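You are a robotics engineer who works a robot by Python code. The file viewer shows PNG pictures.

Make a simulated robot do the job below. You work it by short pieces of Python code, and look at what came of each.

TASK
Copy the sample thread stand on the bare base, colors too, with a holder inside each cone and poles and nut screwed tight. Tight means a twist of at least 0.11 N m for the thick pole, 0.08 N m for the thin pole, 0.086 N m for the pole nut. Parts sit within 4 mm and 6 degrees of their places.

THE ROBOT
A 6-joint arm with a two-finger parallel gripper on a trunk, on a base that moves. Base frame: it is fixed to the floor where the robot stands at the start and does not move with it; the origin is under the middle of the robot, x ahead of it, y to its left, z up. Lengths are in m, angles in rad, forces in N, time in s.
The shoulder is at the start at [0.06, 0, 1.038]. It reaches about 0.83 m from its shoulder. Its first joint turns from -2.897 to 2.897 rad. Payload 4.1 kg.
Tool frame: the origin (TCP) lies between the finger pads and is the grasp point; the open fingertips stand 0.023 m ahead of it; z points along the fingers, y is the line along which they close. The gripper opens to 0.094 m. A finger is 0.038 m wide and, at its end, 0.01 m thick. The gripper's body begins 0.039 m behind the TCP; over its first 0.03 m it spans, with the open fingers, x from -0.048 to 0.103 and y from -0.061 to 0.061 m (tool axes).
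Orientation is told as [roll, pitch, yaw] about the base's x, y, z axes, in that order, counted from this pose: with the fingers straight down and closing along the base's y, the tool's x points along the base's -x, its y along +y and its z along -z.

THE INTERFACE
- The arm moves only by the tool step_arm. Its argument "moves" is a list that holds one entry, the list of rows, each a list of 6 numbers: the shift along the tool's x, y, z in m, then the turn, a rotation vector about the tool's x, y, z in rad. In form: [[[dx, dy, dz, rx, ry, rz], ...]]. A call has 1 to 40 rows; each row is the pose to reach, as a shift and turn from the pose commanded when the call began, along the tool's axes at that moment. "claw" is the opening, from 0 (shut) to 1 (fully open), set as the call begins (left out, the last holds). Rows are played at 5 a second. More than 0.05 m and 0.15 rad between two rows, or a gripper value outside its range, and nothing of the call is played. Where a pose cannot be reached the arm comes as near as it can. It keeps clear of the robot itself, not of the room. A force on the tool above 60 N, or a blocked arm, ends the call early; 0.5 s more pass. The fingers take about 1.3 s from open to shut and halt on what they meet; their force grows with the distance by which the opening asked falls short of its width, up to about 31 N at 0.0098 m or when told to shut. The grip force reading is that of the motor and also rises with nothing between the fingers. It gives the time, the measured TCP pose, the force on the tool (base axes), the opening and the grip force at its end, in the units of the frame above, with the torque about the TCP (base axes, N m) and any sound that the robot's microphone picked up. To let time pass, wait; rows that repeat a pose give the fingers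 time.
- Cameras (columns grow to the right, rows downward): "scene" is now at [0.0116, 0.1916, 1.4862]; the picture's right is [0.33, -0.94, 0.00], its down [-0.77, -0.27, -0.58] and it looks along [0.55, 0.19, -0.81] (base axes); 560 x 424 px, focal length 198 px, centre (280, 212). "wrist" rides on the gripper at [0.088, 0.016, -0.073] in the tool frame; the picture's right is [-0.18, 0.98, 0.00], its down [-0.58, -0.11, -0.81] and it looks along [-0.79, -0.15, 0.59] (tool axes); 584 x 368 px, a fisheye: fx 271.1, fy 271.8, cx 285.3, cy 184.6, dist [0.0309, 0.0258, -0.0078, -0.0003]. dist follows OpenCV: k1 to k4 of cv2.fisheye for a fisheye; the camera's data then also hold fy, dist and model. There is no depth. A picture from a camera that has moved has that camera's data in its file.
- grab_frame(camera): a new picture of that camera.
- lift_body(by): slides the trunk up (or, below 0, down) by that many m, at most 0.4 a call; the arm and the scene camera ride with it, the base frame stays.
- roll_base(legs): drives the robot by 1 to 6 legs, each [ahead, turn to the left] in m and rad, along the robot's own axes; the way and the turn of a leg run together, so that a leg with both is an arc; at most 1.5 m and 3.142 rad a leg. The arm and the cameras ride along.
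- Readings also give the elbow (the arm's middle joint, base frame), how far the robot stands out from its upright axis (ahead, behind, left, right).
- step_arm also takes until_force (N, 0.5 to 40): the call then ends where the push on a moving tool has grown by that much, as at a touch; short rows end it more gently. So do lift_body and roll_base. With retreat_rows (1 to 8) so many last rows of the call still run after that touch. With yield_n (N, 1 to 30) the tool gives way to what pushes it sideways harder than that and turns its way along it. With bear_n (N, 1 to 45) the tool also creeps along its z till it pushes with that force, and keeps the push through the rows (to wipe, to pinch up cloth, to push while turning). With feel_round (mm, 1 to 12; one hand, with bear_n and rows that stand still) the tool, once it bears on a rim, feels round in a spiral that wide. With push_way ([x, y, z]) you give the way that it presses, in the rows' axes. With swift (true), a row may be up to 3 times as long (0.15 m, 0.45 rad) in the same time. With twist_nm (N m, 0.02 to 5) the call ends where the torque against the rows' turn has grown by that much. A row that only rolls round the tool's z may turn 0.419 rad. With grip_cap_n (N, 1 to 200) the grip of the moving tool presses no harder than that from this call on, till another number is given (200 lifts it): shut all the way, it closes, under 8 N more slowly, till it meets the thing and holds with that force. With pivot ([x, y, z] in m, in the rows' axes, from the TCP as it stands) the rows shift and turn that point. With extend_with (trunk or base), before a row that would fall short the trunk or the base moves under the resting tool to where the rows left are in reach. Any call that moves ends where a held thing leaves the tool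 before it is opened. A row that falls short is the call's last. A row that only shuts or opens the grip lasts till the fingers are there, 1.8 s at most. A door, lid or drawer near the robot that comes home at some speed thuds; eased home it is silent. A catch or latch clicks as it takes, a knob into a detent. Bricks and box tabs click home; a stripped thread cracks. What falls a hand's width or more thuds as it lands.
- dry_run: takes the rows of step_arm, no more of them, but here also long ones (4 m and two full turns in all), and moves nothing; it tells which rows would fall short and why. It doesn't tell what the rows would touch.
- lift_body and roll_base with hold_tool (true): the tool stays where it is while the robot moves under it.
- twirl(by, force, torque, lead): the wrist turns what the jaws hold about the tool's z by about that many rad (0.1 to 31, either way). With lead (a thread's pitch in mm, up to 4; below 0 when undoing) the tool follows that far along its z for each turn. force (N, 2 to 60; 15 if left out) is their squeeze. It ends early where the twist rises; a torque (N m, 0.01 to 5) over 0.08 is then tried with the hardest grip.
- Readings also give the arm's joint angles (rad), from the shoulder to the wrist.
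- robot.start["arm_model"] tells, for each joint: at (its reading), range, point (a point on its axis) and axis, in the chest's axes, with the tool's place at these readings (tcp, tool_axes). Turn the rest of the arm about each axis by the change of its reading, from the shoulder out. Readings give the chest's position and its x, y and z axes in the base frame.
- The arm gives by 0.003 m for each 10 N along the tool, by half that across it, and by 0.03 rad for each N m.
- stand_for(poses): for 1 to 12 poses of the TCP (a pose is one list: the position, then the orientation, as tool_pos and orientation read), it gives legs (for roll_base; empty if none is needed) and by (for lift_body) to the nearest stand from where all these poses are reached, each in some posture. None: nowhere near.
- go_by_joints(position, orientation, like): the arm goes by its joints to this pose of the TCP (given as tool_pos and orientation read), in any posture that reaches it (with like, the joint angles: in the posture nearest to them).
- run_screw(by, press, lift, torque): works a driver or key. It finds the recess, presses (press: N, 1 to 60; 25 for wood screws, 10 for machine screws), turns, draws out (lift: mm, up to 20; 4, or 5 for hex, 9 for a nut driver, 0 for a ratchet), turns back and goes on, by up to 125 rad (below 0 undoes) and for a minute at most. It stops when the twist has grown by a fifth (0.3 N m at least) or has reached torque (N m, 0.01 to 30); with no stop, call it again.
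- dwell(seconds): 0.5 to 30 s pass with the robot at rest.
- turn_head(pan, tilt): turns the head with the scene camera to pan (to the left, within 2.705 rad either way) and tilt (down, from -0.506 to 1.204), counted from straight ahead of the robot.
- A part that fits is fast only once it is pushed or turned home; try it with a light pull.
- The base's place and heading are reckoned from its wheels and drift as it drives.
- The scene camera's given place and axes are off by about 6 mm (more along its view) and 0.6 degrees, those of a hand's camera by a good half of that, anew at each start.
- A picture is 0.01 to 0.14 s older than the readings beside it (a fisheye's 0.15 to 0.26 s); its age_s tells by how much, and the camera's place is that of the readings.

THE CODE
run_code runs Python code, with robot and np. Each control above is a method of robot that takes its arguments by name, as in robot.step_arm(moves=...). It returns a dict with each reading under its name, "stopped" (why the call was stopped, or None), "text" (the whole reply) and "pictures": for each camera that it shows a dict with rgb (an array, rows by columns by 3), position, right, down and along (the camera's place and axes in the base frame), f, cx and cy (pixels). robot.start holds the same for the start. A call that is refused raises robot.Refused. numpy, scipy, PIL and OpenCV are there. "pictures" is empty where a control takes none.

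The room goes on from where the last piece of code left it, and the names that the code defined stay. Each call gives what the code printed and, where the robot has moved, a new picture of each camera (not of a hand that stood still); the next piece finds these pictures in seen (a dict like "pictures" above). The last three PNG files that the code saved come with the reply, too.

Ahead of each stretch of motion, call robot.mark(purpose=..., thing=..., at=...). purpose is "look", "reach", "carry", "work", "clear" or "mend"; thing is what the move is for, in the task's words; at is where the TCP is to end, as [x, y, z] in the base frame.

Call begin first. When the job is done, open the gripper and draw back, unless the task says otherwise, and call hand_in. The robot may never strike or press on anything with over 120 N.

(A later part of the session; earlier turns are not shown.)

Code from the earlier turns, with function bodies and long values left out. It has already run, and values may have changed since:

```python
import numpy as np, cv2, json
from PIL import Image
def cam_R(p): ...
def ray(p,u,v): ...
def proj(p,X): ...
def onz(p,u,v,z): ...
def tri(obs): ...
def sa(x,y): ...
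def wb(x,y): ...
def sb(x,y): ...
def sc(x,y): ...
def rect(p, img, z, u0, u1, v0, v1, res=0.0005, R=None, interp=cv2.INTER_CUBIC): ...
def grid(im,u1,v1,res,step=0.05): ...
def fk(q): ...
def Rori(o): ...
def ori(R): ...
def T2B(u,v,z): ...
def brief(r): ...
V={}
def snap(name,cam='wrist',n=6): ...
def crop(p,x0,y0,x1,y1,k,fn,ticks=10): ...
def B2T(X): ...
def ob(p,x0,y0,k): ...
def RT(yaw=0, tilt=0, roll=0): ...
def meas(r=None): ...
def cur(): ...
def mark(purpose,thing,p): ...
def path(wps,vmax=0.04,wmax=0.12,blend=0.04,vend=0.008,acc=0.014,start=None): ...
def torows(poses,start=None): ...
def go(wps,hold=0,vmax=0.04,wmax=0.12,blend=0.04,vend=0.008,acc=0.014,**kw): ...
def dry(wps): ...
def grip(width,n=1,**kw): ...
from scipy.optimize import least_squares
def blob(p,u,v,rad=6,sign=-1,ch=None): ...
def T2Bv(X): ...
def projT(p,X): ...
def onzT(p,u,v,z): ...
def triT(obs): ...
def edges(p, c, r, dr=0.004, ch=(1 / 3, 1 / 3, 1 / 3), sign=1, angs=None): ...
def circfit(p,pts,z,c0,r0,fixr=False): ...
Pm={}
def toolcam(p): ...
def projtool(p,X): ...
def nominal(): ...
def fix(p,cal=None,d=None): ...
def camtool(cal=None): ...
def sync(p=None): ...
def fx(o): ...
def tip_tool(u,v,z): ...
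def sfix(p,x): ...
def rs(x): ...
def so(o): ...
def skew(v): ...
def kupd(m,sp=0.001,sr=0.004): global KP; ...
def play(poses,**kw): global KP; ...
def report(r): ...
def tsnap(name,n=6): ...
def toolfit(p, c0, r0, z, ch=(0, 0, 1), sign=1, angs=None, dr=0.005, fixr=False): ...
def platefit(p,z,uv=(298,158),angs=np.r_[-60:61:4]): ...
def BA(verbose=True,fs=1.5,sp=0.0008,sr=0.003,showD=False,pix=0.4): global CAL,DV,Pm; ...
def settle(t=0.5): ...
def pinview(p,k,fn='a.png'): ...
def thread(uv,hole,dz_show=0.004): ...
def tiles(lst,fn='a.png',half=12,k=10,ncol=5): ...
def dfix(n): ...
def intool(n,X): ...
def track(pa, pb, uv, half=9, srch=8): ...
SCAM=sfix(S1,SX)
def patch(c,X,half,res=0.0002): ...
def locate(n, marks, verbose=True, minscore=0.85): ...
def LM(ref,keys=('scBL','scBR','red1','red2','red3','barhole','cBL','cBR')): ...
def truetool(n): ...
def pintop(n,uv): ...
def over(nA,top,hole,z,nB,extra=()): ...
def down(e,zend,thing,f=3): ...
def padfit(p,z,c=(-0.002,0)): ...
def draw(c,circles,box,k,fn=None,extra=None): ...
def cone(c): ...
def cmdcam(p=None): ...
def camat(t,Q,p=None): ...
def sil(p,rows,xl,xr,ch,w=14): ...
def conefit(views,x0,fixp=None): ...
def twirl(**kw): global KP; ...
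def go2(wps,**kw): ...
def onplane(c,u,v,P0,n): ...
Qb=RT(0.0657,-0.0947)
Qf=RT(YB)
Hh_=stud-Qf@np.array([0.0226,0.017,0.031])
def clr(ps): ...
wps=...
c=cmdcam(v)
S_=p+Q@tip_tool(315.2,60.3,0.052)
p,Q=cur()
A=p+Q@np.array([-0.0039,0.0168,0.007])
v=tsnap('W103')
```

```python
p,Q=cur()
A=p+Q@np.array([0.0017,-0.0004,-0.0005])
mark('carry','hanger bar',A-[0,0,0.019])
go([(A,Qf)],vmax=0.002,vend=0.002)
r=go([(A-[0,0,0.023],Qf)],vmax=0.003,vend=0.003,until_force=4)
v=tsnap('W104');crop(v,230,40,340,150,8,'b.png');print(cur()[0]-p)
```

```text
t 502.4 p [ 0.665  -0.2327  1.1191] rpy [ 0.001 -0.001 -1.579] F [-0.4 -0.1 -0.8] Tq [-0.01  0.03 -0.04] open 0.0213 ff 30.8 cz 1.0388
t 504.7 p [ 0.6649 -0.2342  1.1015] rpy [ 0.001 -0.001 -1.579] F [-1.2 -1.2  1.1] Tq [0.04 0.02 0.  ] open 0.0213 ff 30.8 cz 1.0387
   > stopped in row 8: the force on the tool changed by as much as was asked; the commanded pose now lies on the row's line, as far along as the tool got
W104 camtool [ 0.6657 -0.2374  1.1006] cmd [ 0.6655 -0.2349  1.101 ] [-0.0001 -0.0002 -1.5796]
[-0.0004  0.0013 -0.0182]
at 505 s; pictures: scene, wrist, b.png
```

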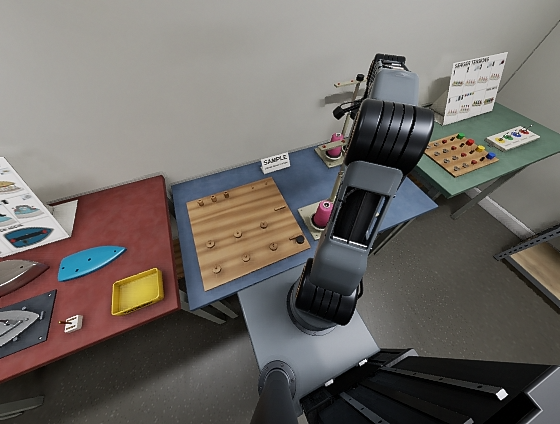

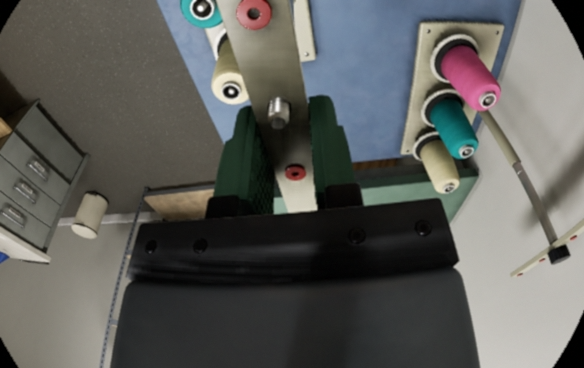

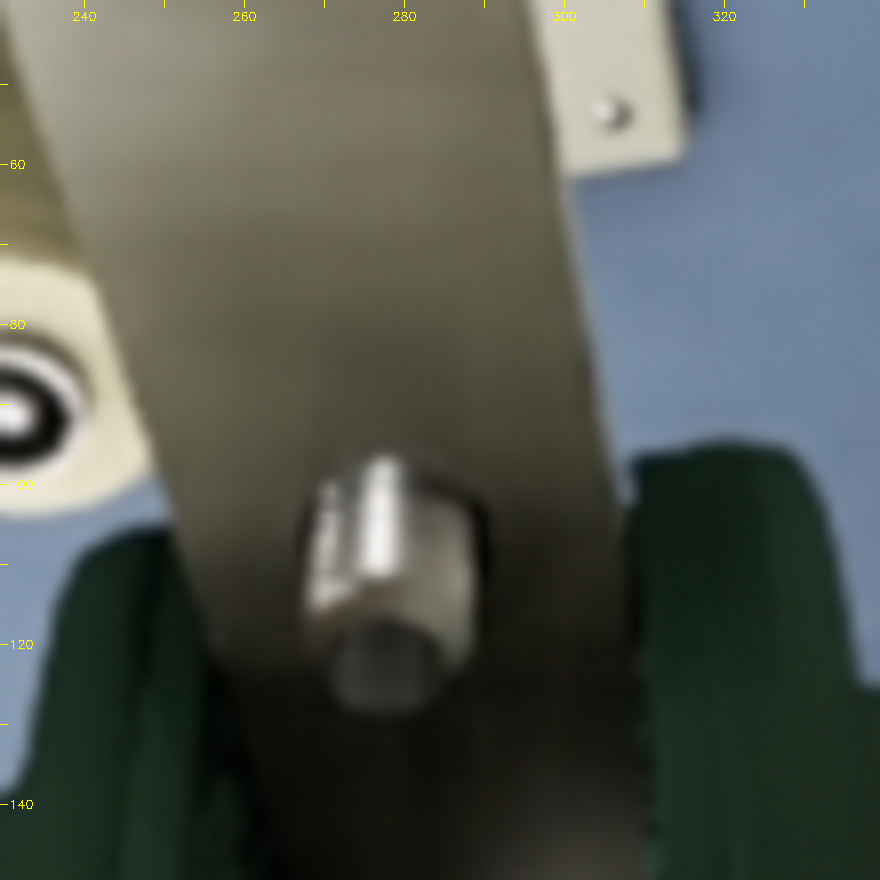

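```python
p,Q=cur()
print('stud top tool',tip_tool(277.6,123,0.002),tip_tool(277.6,123,0.0012))
L_=[]
for n in V:
    if n[0]!='W' or 'tool' not in V[n]: continue
    c=fix(V[n]);uv=projT(c,Pm['nut']);dist=np.linalg.norm(B2T(c['position'])-Pm['nut'])
    if 5<uv[0]<579 and 5<uv[1]<230 and dist<0.42: print(n,uv.round(0),round(dist,3),B2T(c['position']).round(3));L_.append((dist,n,uv))
L_.sort(key=lambda a:a[0])
tiles([(n,V[n],uv) for d,n,uv in L_[:8]],'a.png',half=40,k=4,ncol=4)
s=snap('S104','scene',8);crop(s,280,220,320,255,20,'b.png')
```

```text
stud top tool [ 0.0228 -0.0008  0.002 ] [ 0.0235 -0.0006  0.0012]
W32 [538.  11.] 0.308 [ 0.469 -0.192  0.983]
W33 [572.  36.] 0.279 [ 0.468 -0.193  0.937]
W38 [432.   6.] 0.247 [ 0.467 -0.083  0.983]
W39 [458.  28.] 0.209 [ 0.466 -0.084  0.937]
W50 [577.   9.] 0.274 [ 0.49  -0.192  0.939]
W62 [ 23. 109.] 0.23 [0.499 0.212 0.887]
W68 [215. 216.] 0.251 [0.511 0.238 0.889]
W91 [130. 157.] 0.391 [ 0.753 -0.222  0.992]
at 505 s; pictures: a.png, b.png
```

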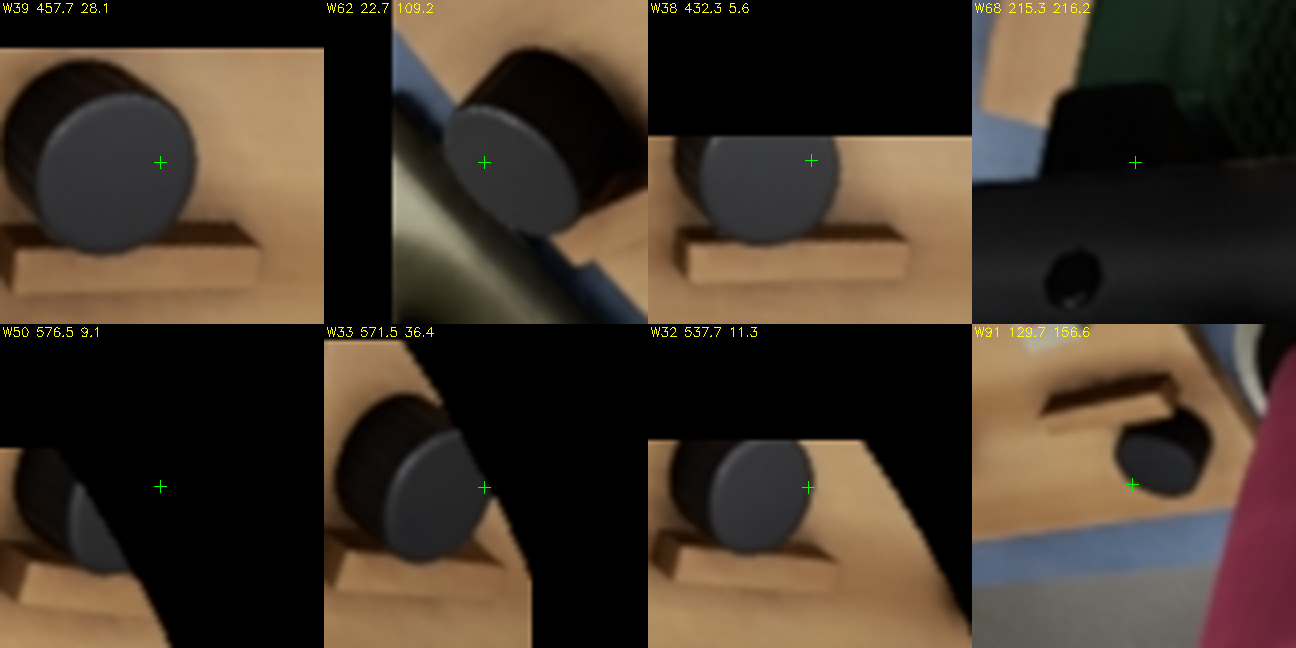

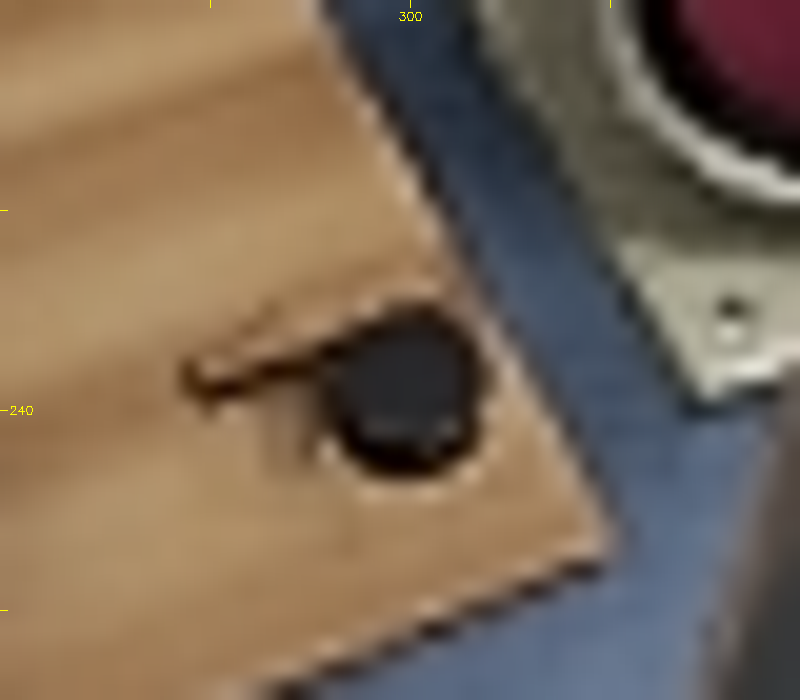

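```python
c39=fix(V['W39']);c62=fix(V['W62']);c91=fix(V['W91']);c32=fix(V['W32'])
N,e=triT([(c39,446.7,31.1),(c62,29.7,111.4),(c91,136.2,151.1),(c32,525.7,13.6)]);print(N,e)
print('scene',onzT(SCAM,299.9,238.2,N[2]))
print('rail',[onzT(c39,457.7+(a-160)/4,28.1+(b-162)/4,0.758).round(4) for a,b in [(17,247),(260,246),(258,285),(14,292)]])
ims=[draw(c39,[(N,0.0165,(0,255,0)),([N[0],N[1],0.748],0.0165,(255,255,0))],(410,0,490,70),8),draw(c62,[(N,0.0165,(0,255,0)),([N[0],N[1],0.748],0.0165,(255,255,0))],(0,70,80,140),8)]
Image.fromarray(np.hstack(ims)).save('a.png')
```

```text
[0.5436 0.0113 0.7638] [0.0024 0.0022 0.0038 0.0012]
scene [0.5457 0.0141 0.7638]
rail [array([ 0.5611, -0.0007,  0.758 ]), array([0.5612, 0.0525, 0.758 ]), array([0.57  , 0.0546, 0.758 ]), array([ 0.5707, -0.    ,  0.758 ])]
at 505 s; pictures: a.png
```

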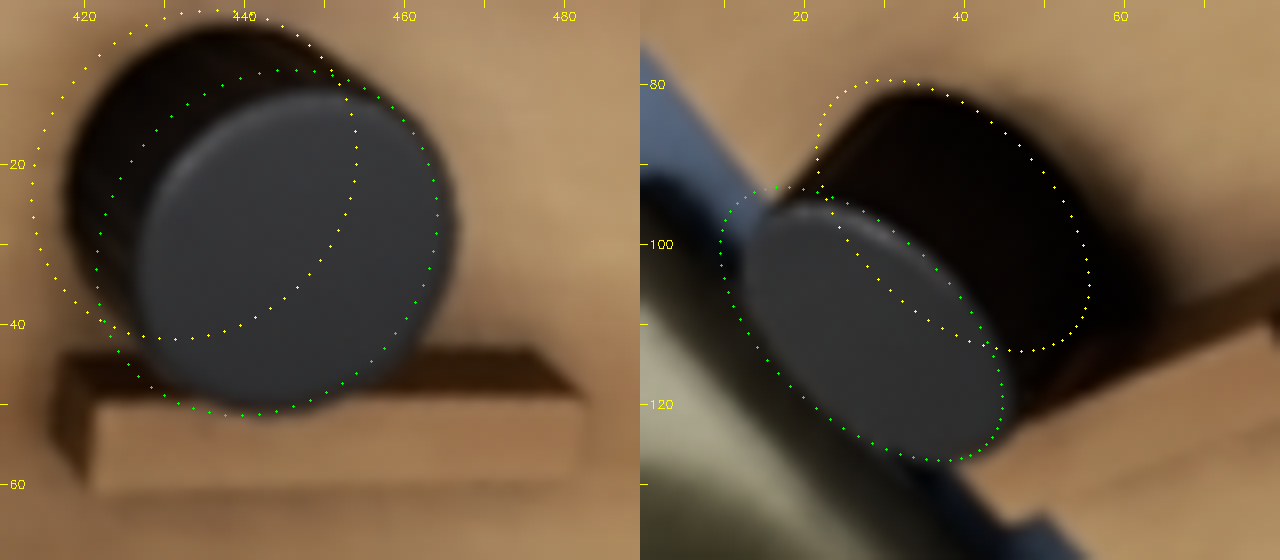

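```python
p,Q=cur()
Hn=np.array([0.545,0.0135,0.82])
wps=[([p[0],p[1],1.145],Qf),([0.60,-0.09,1.14],RT(-1.05)),([0.552,0.0135,1.04],RT(-0.35)),([0.546,0.0135,0.90],RT()),(Hn,RT())]
print(len(path(wps)));dry(wps+[([0.545,0.0135,0.778],RT())])
print(tip_tool(309,96,0.023),tip_tool(321,94.5,0.023))
```

```text
20
every row is in reach
[0.0181 0.0117 0.023 ] [0.0181 0.0169 0.023 ]
at 505 s; pictures: scene, wrist
```

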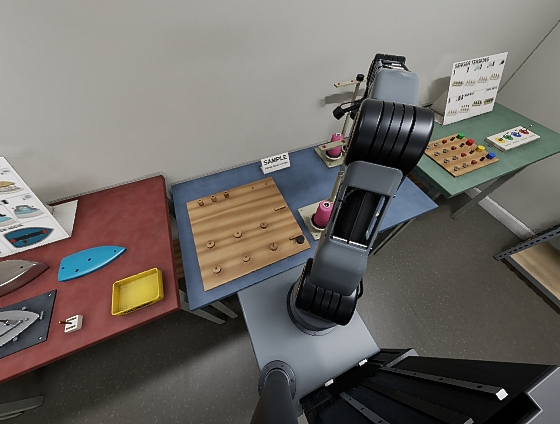

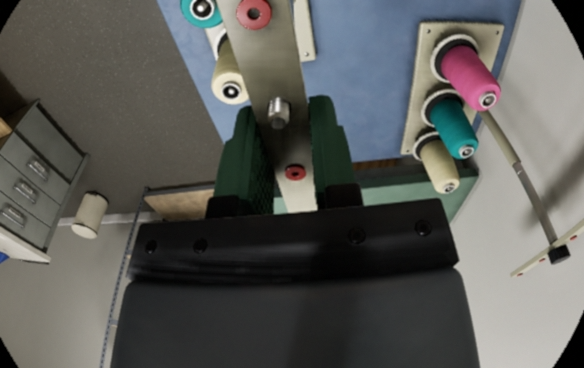

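```python
mark('clear','hanger bar',[p[0],p[1],1.145])
grip(0.047)
v=tsnap('W105');crop(v,180,0,400,220,4,'b.png')
p,Q=cur()
wps=[([p[0],p[1],1.147],Qf),([0.60,-0.09,1.142],RT(-1.05)),([0.552,0.0135,1.04],RT(-0.35)),([0.546,0.0135,0.90],RT()),(Hn,RT())]
mark('reach','pole nut',[0.545,0.0135,0.781])
go(wps,vmax=0.04,blend=0.03,vend=0.006,acc=0.01)
settle()
v=tsnap('W106');s=snap('S106','scene',8);crop(v,210,0,370,140,6,'a.png');crop(s,300,60,420,240,6,'c.png')
```

```text
t 505.4 p [ 0.6649 -0.2342  1.1014] rpy [ 0.001 -0.001 -1.579] F [-0.4  0.1  0.1] Tq [ 0.02 -0.01 -0.03] open 0.0475 ff 0.1 cz 1.0388
   > mean force: [-0.36, 0.15, -0.19]
W105 camtool [ 0.6657 -0.2374  1.1005] cmd [ 0.6655 -0.2352  1.1009] [-0.0002 -0.0004 -1.5795]
t 509.9 p [0.5454 0.0141 0.8204] rpy [ 0.     0.003 -0.004] F [ 0.5 -0.8 -0.3] Tq [-0.04  0.02 -0.03] open 0.0475 ff 0.0 cz 1.0388
t 510.4 p [0.5455 0.0146 0.8208] rpy [ 0.     0.001 -0.004] F [-0.2 -0.  -0.3] Tq [ 0.   -0.02  0.  ] open 0.0475 ff 0.1 cz 1.0388
   > mean force: [-0.2, 0.18, -0.02]
W106 camtool [0.5475 0.0134 0.8216] cmd [0.5459 0.0139 0.8207] [ 0.      0.0003 -0.0008]
at 510 s; pictures: scene, wrist, b.png, a.png, c.png
```

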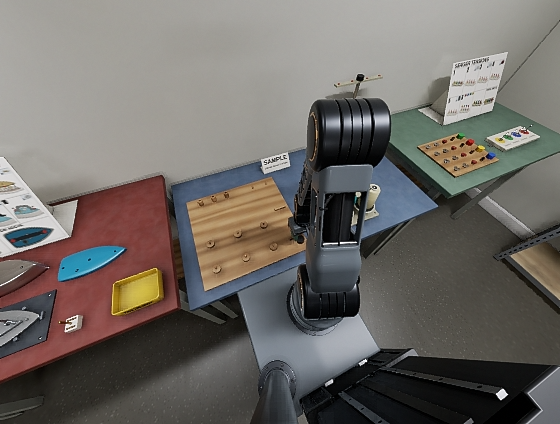

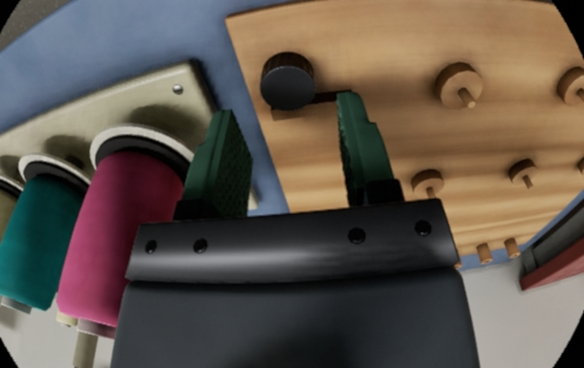

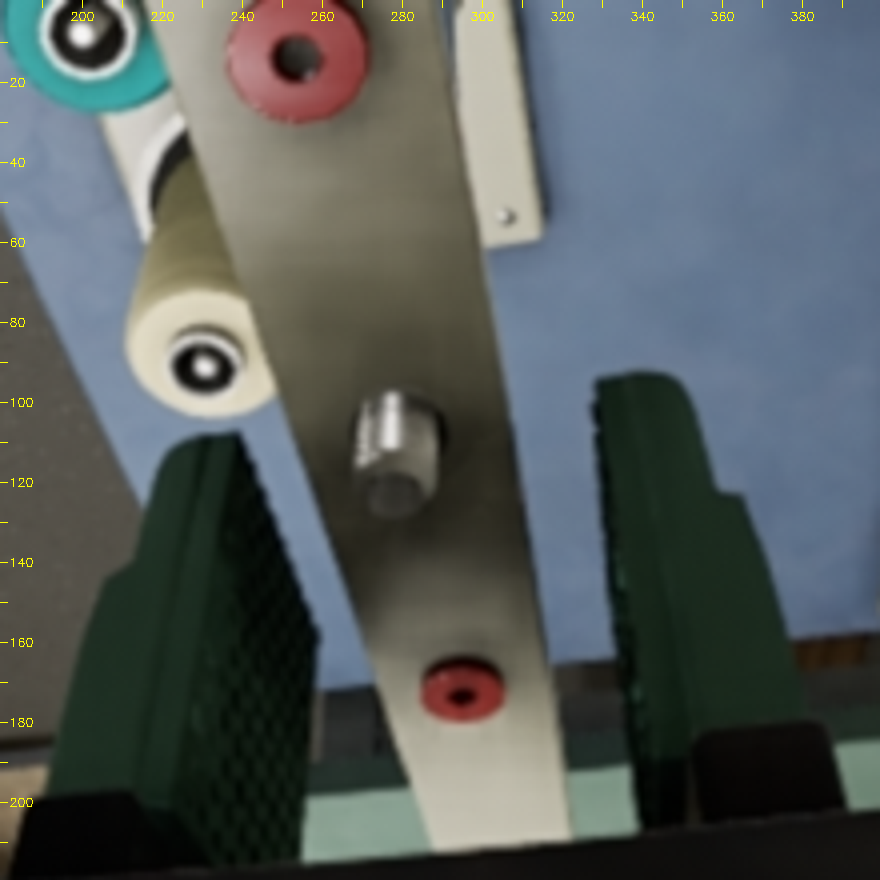

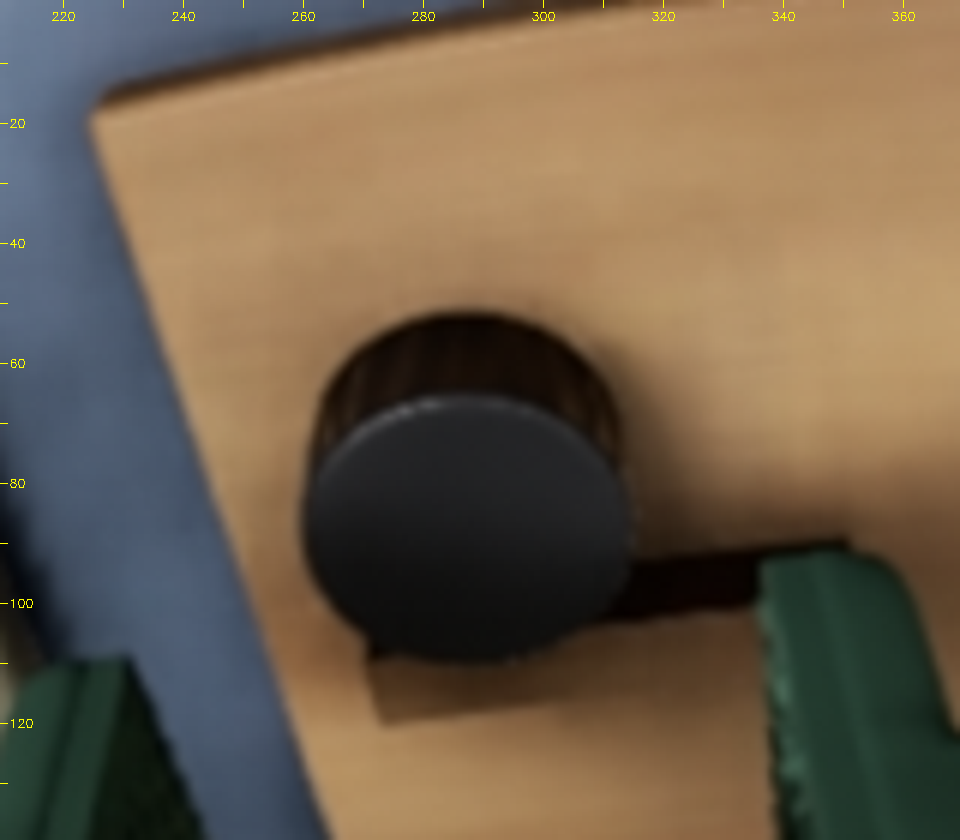

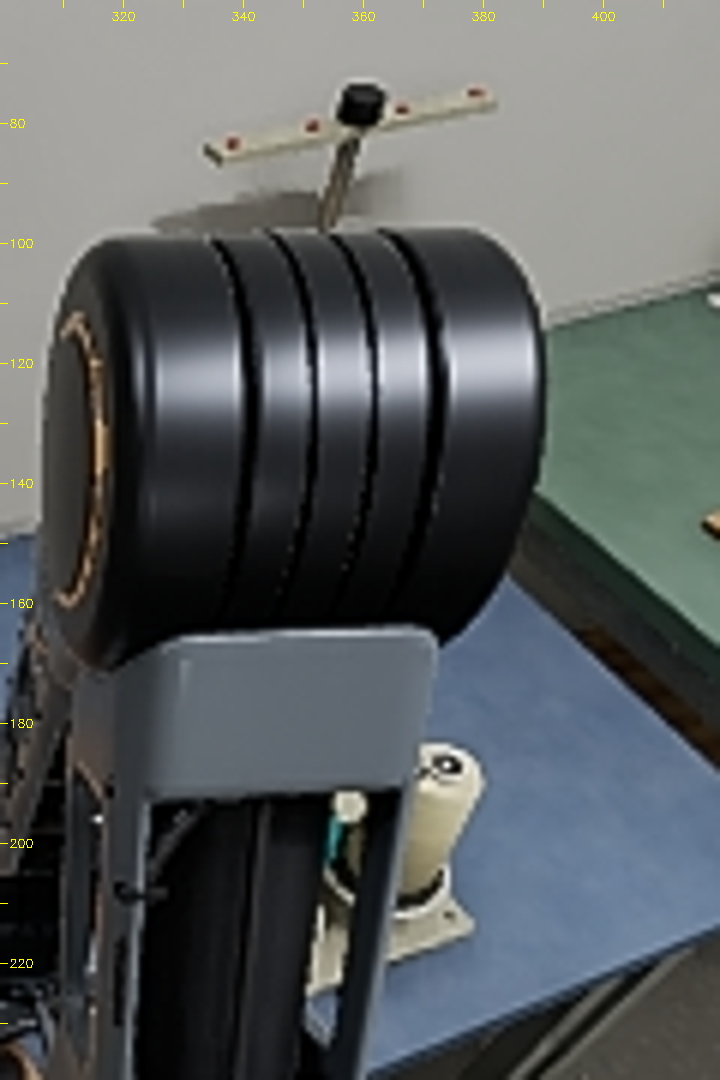

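```python
c=cmdcam(v);p,Q=cur()
top=[(285.5,65.3),(288,109.8),(259.8,86),(315.2,86),(266,74.3),(306,70.5),(265,100),(310.5,101)]
bot=[(287.5,51.3),(272,56),(303,55.3),(265,63.5),(310,62.5)]
def res(x):
    r=[np.linalg.norm(onzT(c,*q,x[3])[:2]-x[:2])-x[2] for q in top]+[np.linalg.norm(onzT(c,*q,0.748)[:2]-x[:2])-x[2] for q in bot]
    return np.array(r)*1e3
o=least_squares(res,[0.545,0.0135,0.0155,0.766],x_scale=0.001);print(o.x,o.fun.round(2));NX=o.x
print('rail bottom edge',onzT(c,320,92.7,0.748),onzT(c,350.7,89.3,0.748))
for z in (0.757,0.758,0.759):print(z,'rail top edge',onzT(c,320,102.5,z),onzT(c,270.7,109.3,z),onzT(c,273,120.3,z))
draw(c,[([NX[0],NX[1],NX[3]],NX[2],(0,255,0)),([NX[0],NX[1],0.748],NX[2],(255,255,0))],(245,40,360,130),8,'a.png');
```

```text
[0.5441 0.0132 0.0156 0.7649] [-0.2  -0.31  0.41 -0.01 -0.14  0.05 -0.04  0.25 -0.06 -0.01  0.11  0.01 -0.06]
rail bottom edge [0.5615 0.0313 0.748 ] [0.5616 0.0515 0.748 ]
0.757 rail top edge [0.5627 0.0304 0.757 ] [ 0.5627 -0.0014  0.757 ] [ 0.5721 -0.0019  0.757 ]
0.758 rail top edge [0.562  0.0304 0.758 ] [ 0.562  -0.0011  0.758 ] [ 0.5713 -0.0017  0.758 ]
0.759 rail top edge [0.5612 0.0304 0.759 ] [ 0.5612 -0.0009  0.759 ] [ 0.5704 -0.0015  0.759 ]
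at 510 s; pictures: a.png
```

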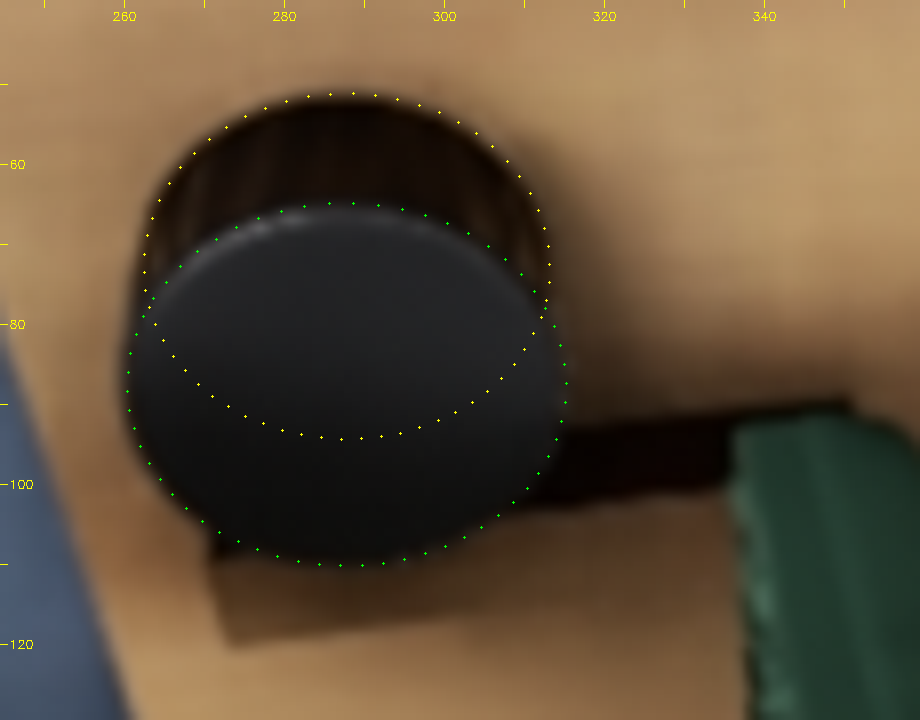

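```python
psi=0.30;Qn=RT(psi);yh=Qn[:,1]
Gn=np.array([NX[0],NX[1],0.7765])-0.0045*yh
print(Gn)
w1=[([Gn[0],Gn[1],0.793],Qn)];dry(w1+[(Gn,Qn)])
mark('reach','pole nut',Gn)
go(w1,vmax=0.012,wmax=0.1,vend=0.005,acc=0.007)
r=go([(Gn,Qn)],vmax=0.004,vend=0.003,until_force=4)
if r['stopped'] is None: grip(0)
v=tsnap('W107');crop(v,200,40,400,220,5,'a.png')
```

```text
[0.5454 0.0089 0.7765]
every row is in reach
t 511.7 p [0.5441 0.0095 0.7934] rpy [-0.003 -0.004  0.302] F [-0.2  0.9 -0.4] Tq [-0.01  0.   -0.02] open 0.0475 ff 0.0 cz 1.0388
t 513.1 p [0.5461 0.0092 0.7753] rpy [-0.004 -0.003  0.298] F [-0.2 -0.6 -0.4] Tq [-0.01  0.03  0.  ] open 0.0475 ff 0.1 cz 1.0388
t 514.3 p [0.5458 0.0088 0.7754] rpy [-0.003  0.     0.299] F [-0.8 -3.5  0.1] Tq [-0.04  0.02 -0.01] open 0.0306 ff 30.5 cz 1.0388
   > mean force: [-0.04, -0.99, 0.73]
W107 camtool [0.5453 0.0088 0.7751] cmd [0.5456 0.009  0.7762] [-0.0002 -0.0002  0.2999]
at 514 s; pictures: scene, wrist, a.png
```

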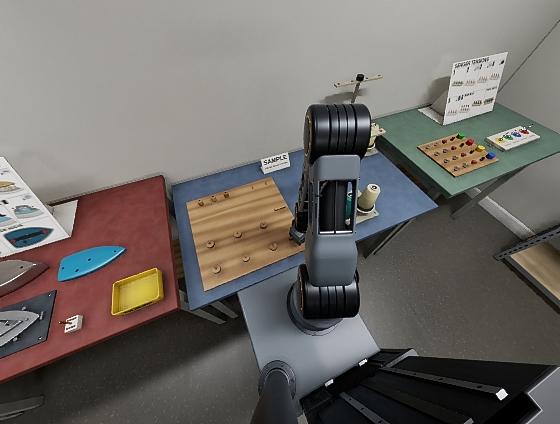

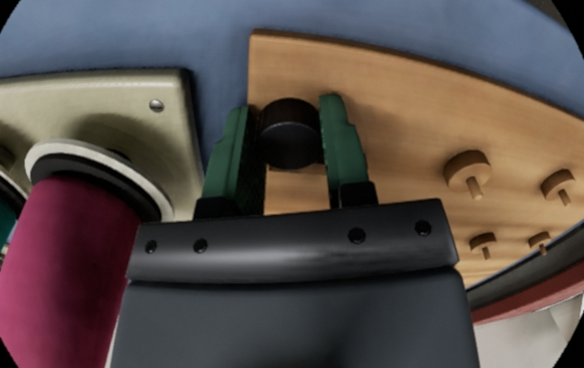

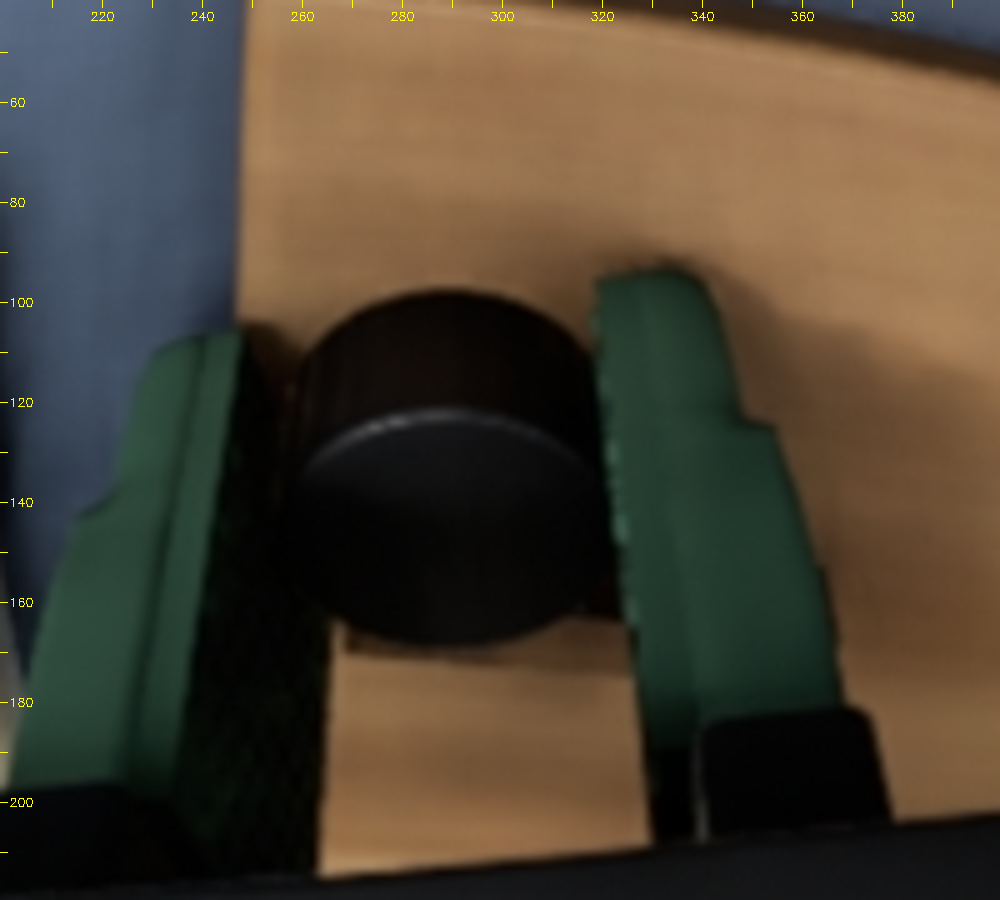

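```python
def fitnut(top,bot,R=0.0156,H=0.017):
    f=lambda x:np.array([np.linalg.norm(tip_tool(*q,x[2])[:2]-x[:2])-R for q in top]+[np.linalg.norm(tip_tool(*q,x[2]+H)[:2]-x[:2])-R for q in bot])*1e3
    o=least_squares(f,[0,0,0.011],x_scale=0.001);print(o.x,o.fun.round(2));return o.x
nt=fitnut([(287,121.5),(270,126),(306,125.7),(260,134.5),(317,133.5),(290,169),(266,163),(312,163)],[(289,97.2),(270,103),(308,102),(260,112.5),(317.5,110.5)])
p,Q=cur()
studT=np.array([0.6655,-0.2124,1.0990])
Hs=np.array([studT[0]+0.026,studT[1]+0.002,studT[2]+0.028+0.008])
wps=[([p[0],p[1],0.81],Qn),([0.55,0.012,0.95],RT(0.2)),([0.565,0.0,1.10],RT(0.05)),([0.62,-0.09,1.15],RT()),([Hs[0]-0.005,Hs[1]+0.03,1.145],RT()),(Hs,RT())]
ps=path(wps,0.04,0.12,0.04,0.005,0.008);print(len(ps));print(np.array([a for a,b in ps]).round(3));dry(wps)
```

```text
[-0.0002 -0.0004  0.011 ] [ 0.09 -0.09 -0.48 -0.37 -0.58 -0.18  0.03 -0.06  0.34 -0.09  0.31  0.12  0.34]
20
[[ 0.546  0.009  0.784]
 [ 0.546  0.009  0.799]
 [ 0.546  0.009  0.821]
 [ 0.547  0.01   0.851]
 [ 0.548  0.011  0.889]
 [ 0.549  0.011  0.926]
 [ 0.552  0.01   0.964]
 [ 0.555  0.008  1.001]
 [ 0.559  0.005  1.038]
 [ 0.563  0.001  1.074]
 [ 0.573 -0.013  1.103]
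 [ 0.589 -0.039  1.121]
 [ 0.606 -0.068  1.137]
 [ 0.626 -0.097  1.147]
 [ 0.647 -0.127  1.148]
 [ 0.668 -0.155  1.146]
 [ 0.683 -0.177  1.145]
 [ 0.689 -0.195  1.14 ]
 [ 0.691 -0.206  1.136]
 [ 0.692 -0.21   1.135]]
every row is in reach
at 514 s; pictures: scene, wrist
```

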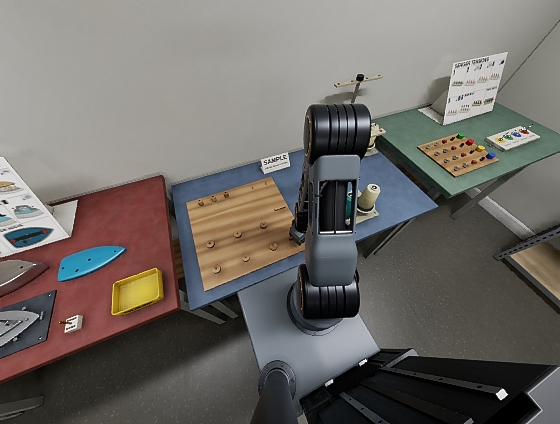

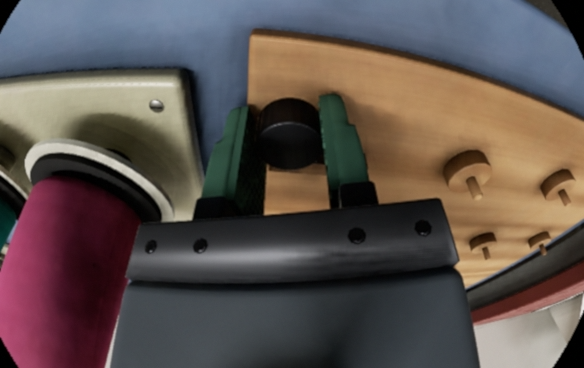

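```python
Hs=np.array([0.667+0.018,-0.210,1.099+0.028+0.008])
wps=[([p[0],p[1],0.81],Qn),([0.55,0.012,0.95],RT(0.2)),([0.565,0.0,1.10],RT(0.05)),([0.62,-0.09,1.15],RT()),([Hs[0]-0.005,Hs[1]+0.03,1.145],RT()),(Hs,RT())]
mark('carry','pole nut',Hs)
go(wps,vmax=0.04,blend=0.04,vend=0.005,acc=0.008)
settle()
v=tsnap('W108');crop(v,0,0,584,368,2,'b.png',20);crop(v,240,40,340,180,8,'a.png')
```

```text
t 518.5 p [ 0.6852 -0.2076  1.1336] rpy [ 0.001  0.002 -0.003] F [ 0.8 -0.1 -0.2] Tq [-0.03 -0.02  0.01] open 0.0305 ff 31.3 cz 1.0388
t 519.0 p [ 0.6851 -0.2073  1.1339] rpy [ 0.001  0.002 -0.003] F [-0.1 -1.1 -0.8] Tq [-0.03  0.02 -0.01] open 0.0305 ff 31.1 cz 1.0388
   > mean force: [-0.09, -0.22, -0.19]
W108 camtool [ 0.6839 -0.2092  1.1331] cmd [ 0.6848 -0.2084  1.1338] [-0.0001  0.0003 -0.0003]
at 519 s; pictures: scene, wrist, b.png, a.png
```

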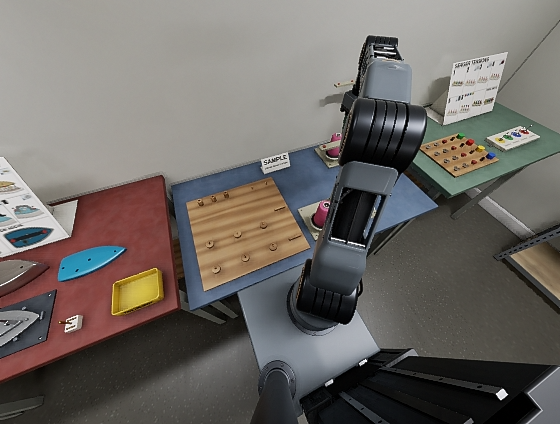

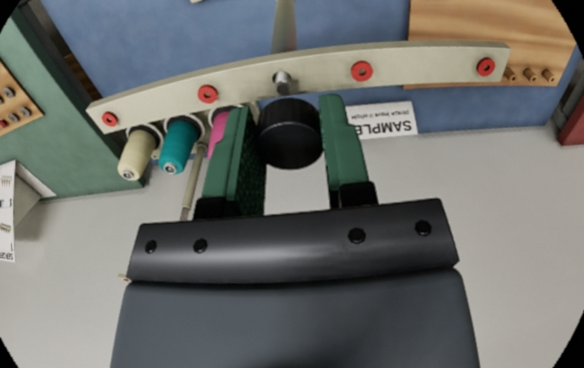

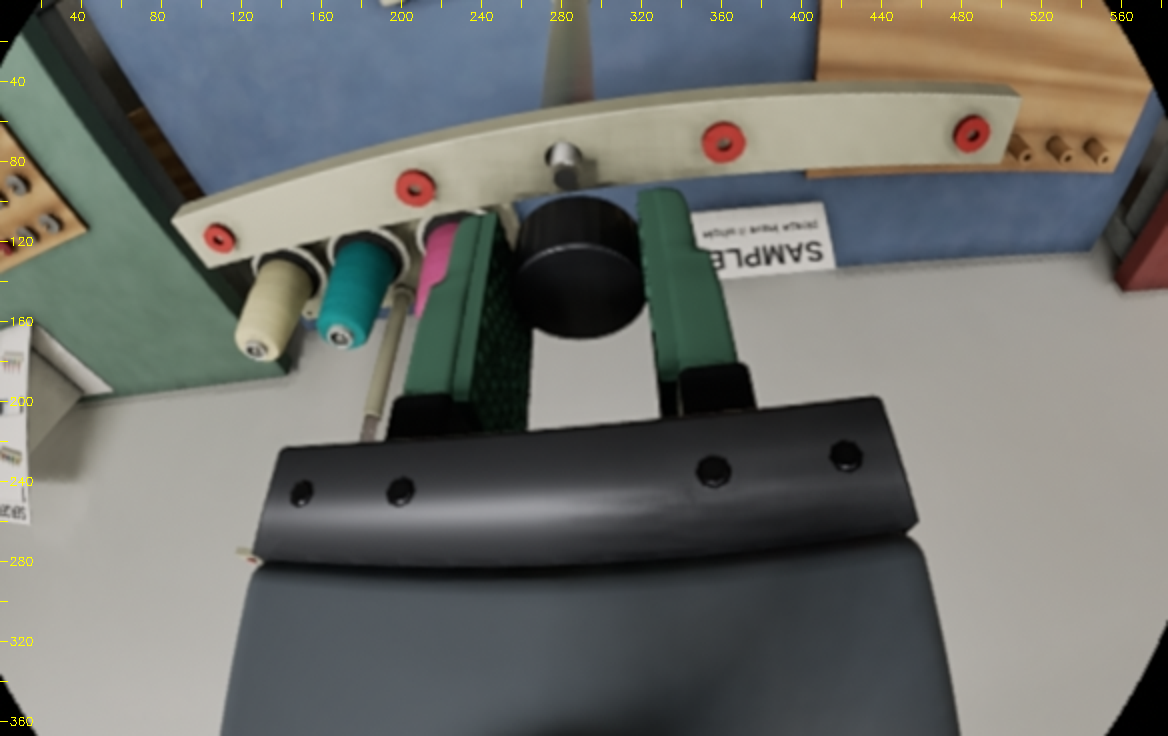

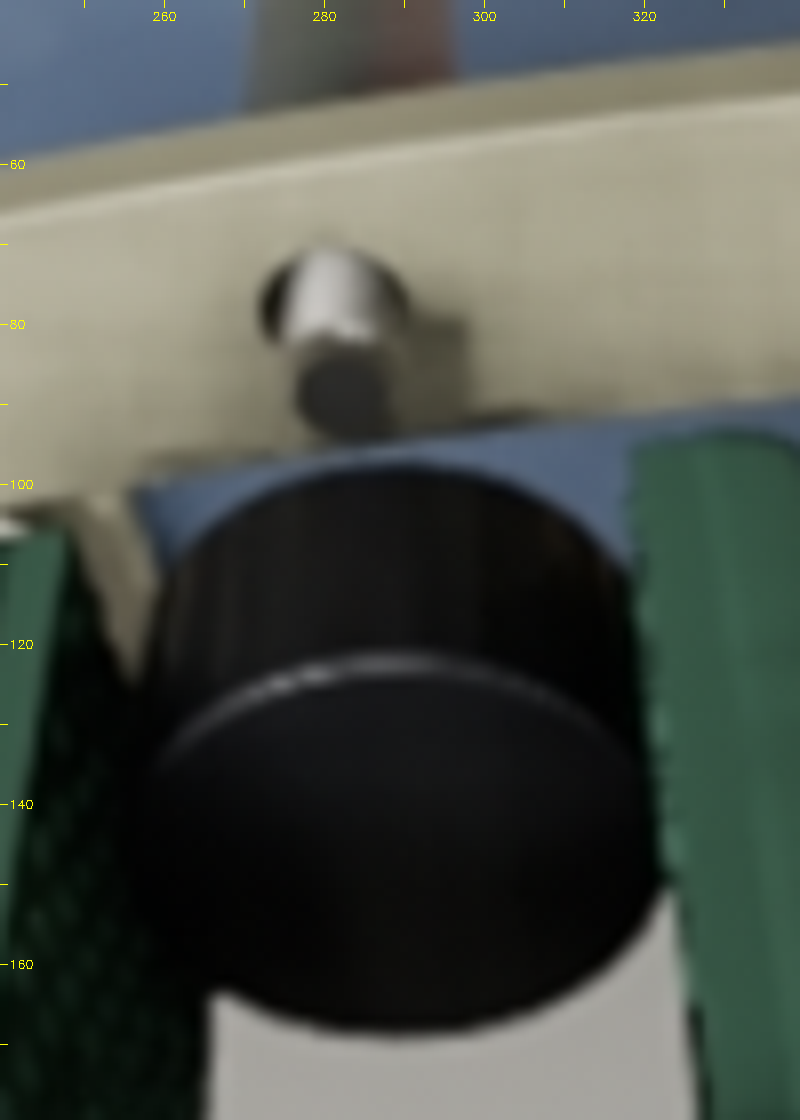

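```python
def reds(view,minpx=12):
    im=view['rgb'].astype(float);m=((im[...,0]>1.7*im[...,1])&(im[...,0]>1.7*im[...,2])&(im[...,0]>70)).astype(np.uint8)
    cs,_=cv2.findContours(m,cv2.RETR_EXTERNAL,cv2.CHAIN_APPROX_NONE);out=[]
    for c_ in cs:
        a=cv2.contourArea(c_)
        if minpx<a<1500:
            M=cv2.moments(c_);out.append((round(M['m10']/M['m00'],2),round(M['m01']/M['m00'],2),a))
    return sorted(out)
print(reds(v))
p,Q=cur()
E=[(109.3,119),(207.3,93.7),(361.5,70.6),(485.3,66.6)]
for z in (0.042,0.043,0.044,0.045):
    P=np.array([tip_tool(*q,z) for q in E]);d=Q@(P[3]-P[0]);print(z,P[:,:2].round(4).tolist(),round(np.linalg.norm(d),4),round(np.linalg.norm(P[2]-P[1]),4),np.degrees(np.arctan2(d[1],d[0])).round(2))
for z in (0.034,0.035,0.036):print(tip_tool(282.4,89,z),tip_tool(281.3,78,z+0.0103))
nt=fitnut([(287,121.5),(270,126),(306,125.7),(260,134.5),(317,133.5),(290,169),(266,163.3),(312,163),(323,150.5)],[(289,97.3),(270,103),(308,102),(260,112.5),(317.5,110.5)])
```

```text
[(2.53, 123.61, 22.0), (109.31, 118.67, 132.0), (207.17, 93.66, 246.5), (361.22, 70.77, 302.5), (485.51, 66.48, 224.0), (575.98, 131.8, 345.0)]
0.042 [[0.0174, -0.1107], [0.017, -0.041], [0.0164, 0.0386], [0.0156, 0.1085]] 0.2192 0.0796 89.52
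0.043 [[0.0168, -0.1118], [0.0163, -0.0415], [0.0158, 0.0388], [0.015, 0.1093]] 0.2211 0.0803 89.52
0.044 [[0.0162, -0.1128], [0.0157, -0.042], [0.0152, 0.039], [0.0144, 0.1101]] 0.2229 0.081 89.52
0.045 [[0.0156, -0.1139], [0.0151, -0.0424], [0.0146, 0.0393], [0.0138, 0.1109]] 0.2248 0.0817 89.52
[ 0.0165 -0.0006  0.034 ] [ 0.0165 -0.0014  0.0443]
[ 0.0159 -0.0008  0.035 ] [ 0.0159 -0.0015  0.0453]
[ 0.0152 -0.0009  0.036 ] [ 0.0153 -0.0016  0.0463]
[-0.0001 -0.0004  0.0108] [ 0.11 -0.07 -0.47 -0.36 -0.59 -0.27  0.14 -0.14  0.2   0.28 -0.09  0.29  0.12  0.31]
at 519 s; pictures: none, as the robot has not moved
```

```python
p,Q=cur()
A=p+Q@np.array([0.0166,-0.0004,0.002])
mark('carry','pole nut',A-[0,0,0.009])
go([(A,RT())],vmax=0.007,vend=0.003,acc=0.004)
r=go([(A-[0,0,0.015],RT())],vmax=0.0025,vend=0.0025,until_force=4)
settle()
v=tsnap('W109');crop(v,240,60,340,180,8,'a.png');print(cur()[0]-p,reds(v))
```

```text
t 520.2 p [ 0.6672 -0.2095  1.1321] rpy [ 0.001  0.    -0.003] F [-1.2  0.2  0.1] Tq [-0.   -0.01 -0.04] open 0.0305 ff 31.1 cz 1.0388
t 522.1 p [ 0.6682 -0.208   1.1235] rpy [ 0.001  0.002 -0.003] F [-0.6  0.2  1.3] Tq [-0.03 -0.01  0.06] open 0.0305 ff 31.5 cz 1.0388
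   > stopped in row 7: the force on the tool changed by as much as was asked; the commanded pose now lies on the row's line, as far along as the tool got
t 522.6 p [ 0.6682 -0.208   1.1236] rpy [ 0.001  0.002 -0.003] F [-0.1  0.3 -0.7] Tq [ 0.01 -0.03  0.02] open 0.0305 ff 31.2 cz 1.0388
   > mean force: [0.14, 0.45, 0.33]
W109 camtool [ 0.6666 -0.2092  1.1228] cmd [ 0.6679 -0.2088  1.1233] [-0.0001  0.0002 -0.0003]
[-0.0169 -0.0004 -0.0105] [(4.57, 131.02, 21.0), (118.02, 148.31, 111.0), (214.8, 129.32, 201.0), (366.48, 110.06, 253.5), (486.92, 103.18, 187.0), (575.59, 137.85, 384.0)]
at 523 s; pictures: scene, wrist, a.png
```

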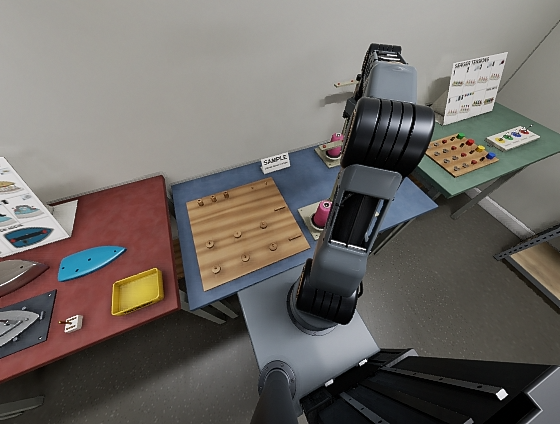

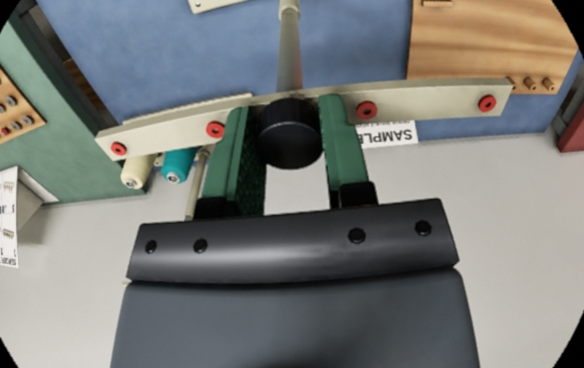

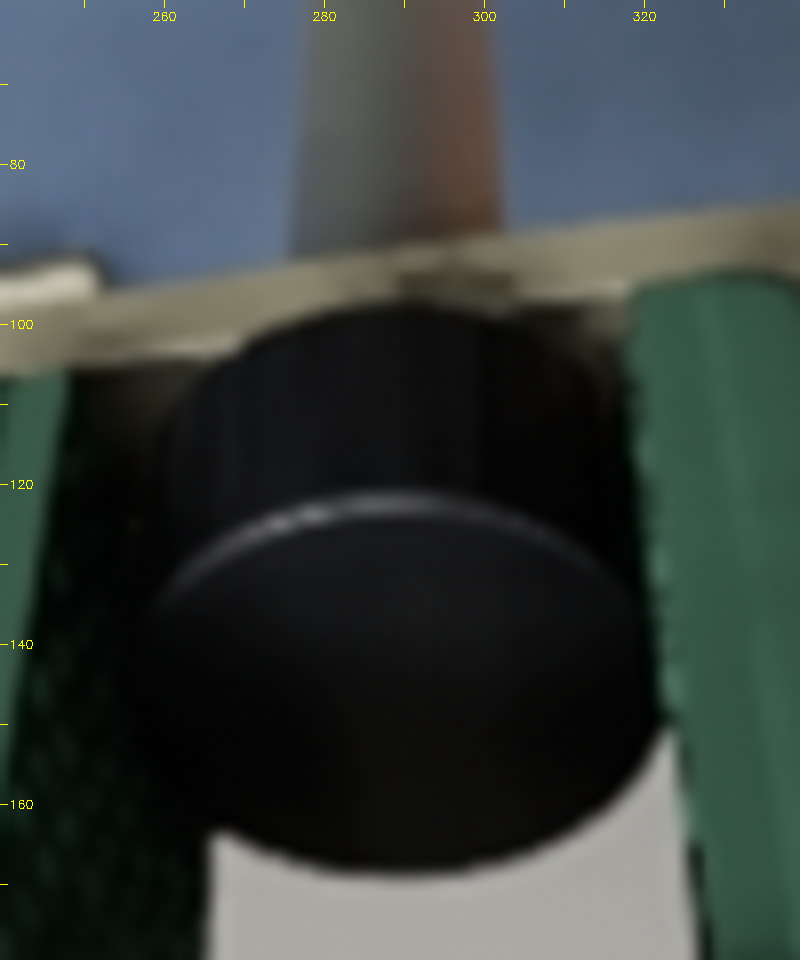

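```python
p,Q=cur();mark('work','pole nut',[p[0],p[1],p[2]-0.0055])
r=twirl(by=31,force=20,torque=0.135,lead=1.25)
v=tsnap('W110');crop(v,0,0,584,368,2,'a.png',20);print(reds(v))
```

```text
time_s: 583.8
tool_pos: [0.6975, 0.0053, 1.1192]
orientation: [-0.002, -0.002, -3.021]
ft_force: [-0.7, 0.1, 0.4]
mean force: [-0.21, 0.14, -0.21]
ft_torque: [-0.04, 0.0, -0.02]
opening: 0.0476
finger_force: 0.0
joint angles: [0.703, 0.36, 0.0, 1.384, 0.0, 1.4, 2.628]
elbow: [0.3854, 0.134, 1.3165]
trunk travel left (down, up): [-0.468, 0.122]
robot x, y, heading: [0.1941, 0.17, 0.309]
stands out: [0.539, 0.261, 0.27, 0.366]
chest position: [0.1968, 0.1707, 1.0388]
chest axes: [[0.9521, 0.3058, 0.0], [-0.3058, 0.9521, 0.0], [0.0, 0.0, 1.0]]
head pan, tilt: [-0.398, 0.977]
fingers rolled: 19.024
strokes: 7
t 583.8 p [ 0.6659 -0.2077  1.1192] rpy [-0.002 -0.002  2.952] F [-0.6  0.3  0.4] Tq [-0.04  0.01 -0.02] open 0.0476 ff 0.0 cz 1.0388
   > mean force: [-0.21, 0.14, -0.21]
   > fingers rolled: 19.024
   > strokes: 7
W110 camtool [ 0.6626 -0.2109  1.1193] cmd [ 0.6642 -0.2093  1.1193] [-0.0025 -0.001   2.9523]
[(29.29, 207.14, 194.0), (137.61, 175.26, 93.0), (241.02, 63.25, 965.5), (372.84, 107.16, 105.5), (500.89, 80.51, 172.5)]
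at 584 s; pictures: scene, wrist, a.png
```

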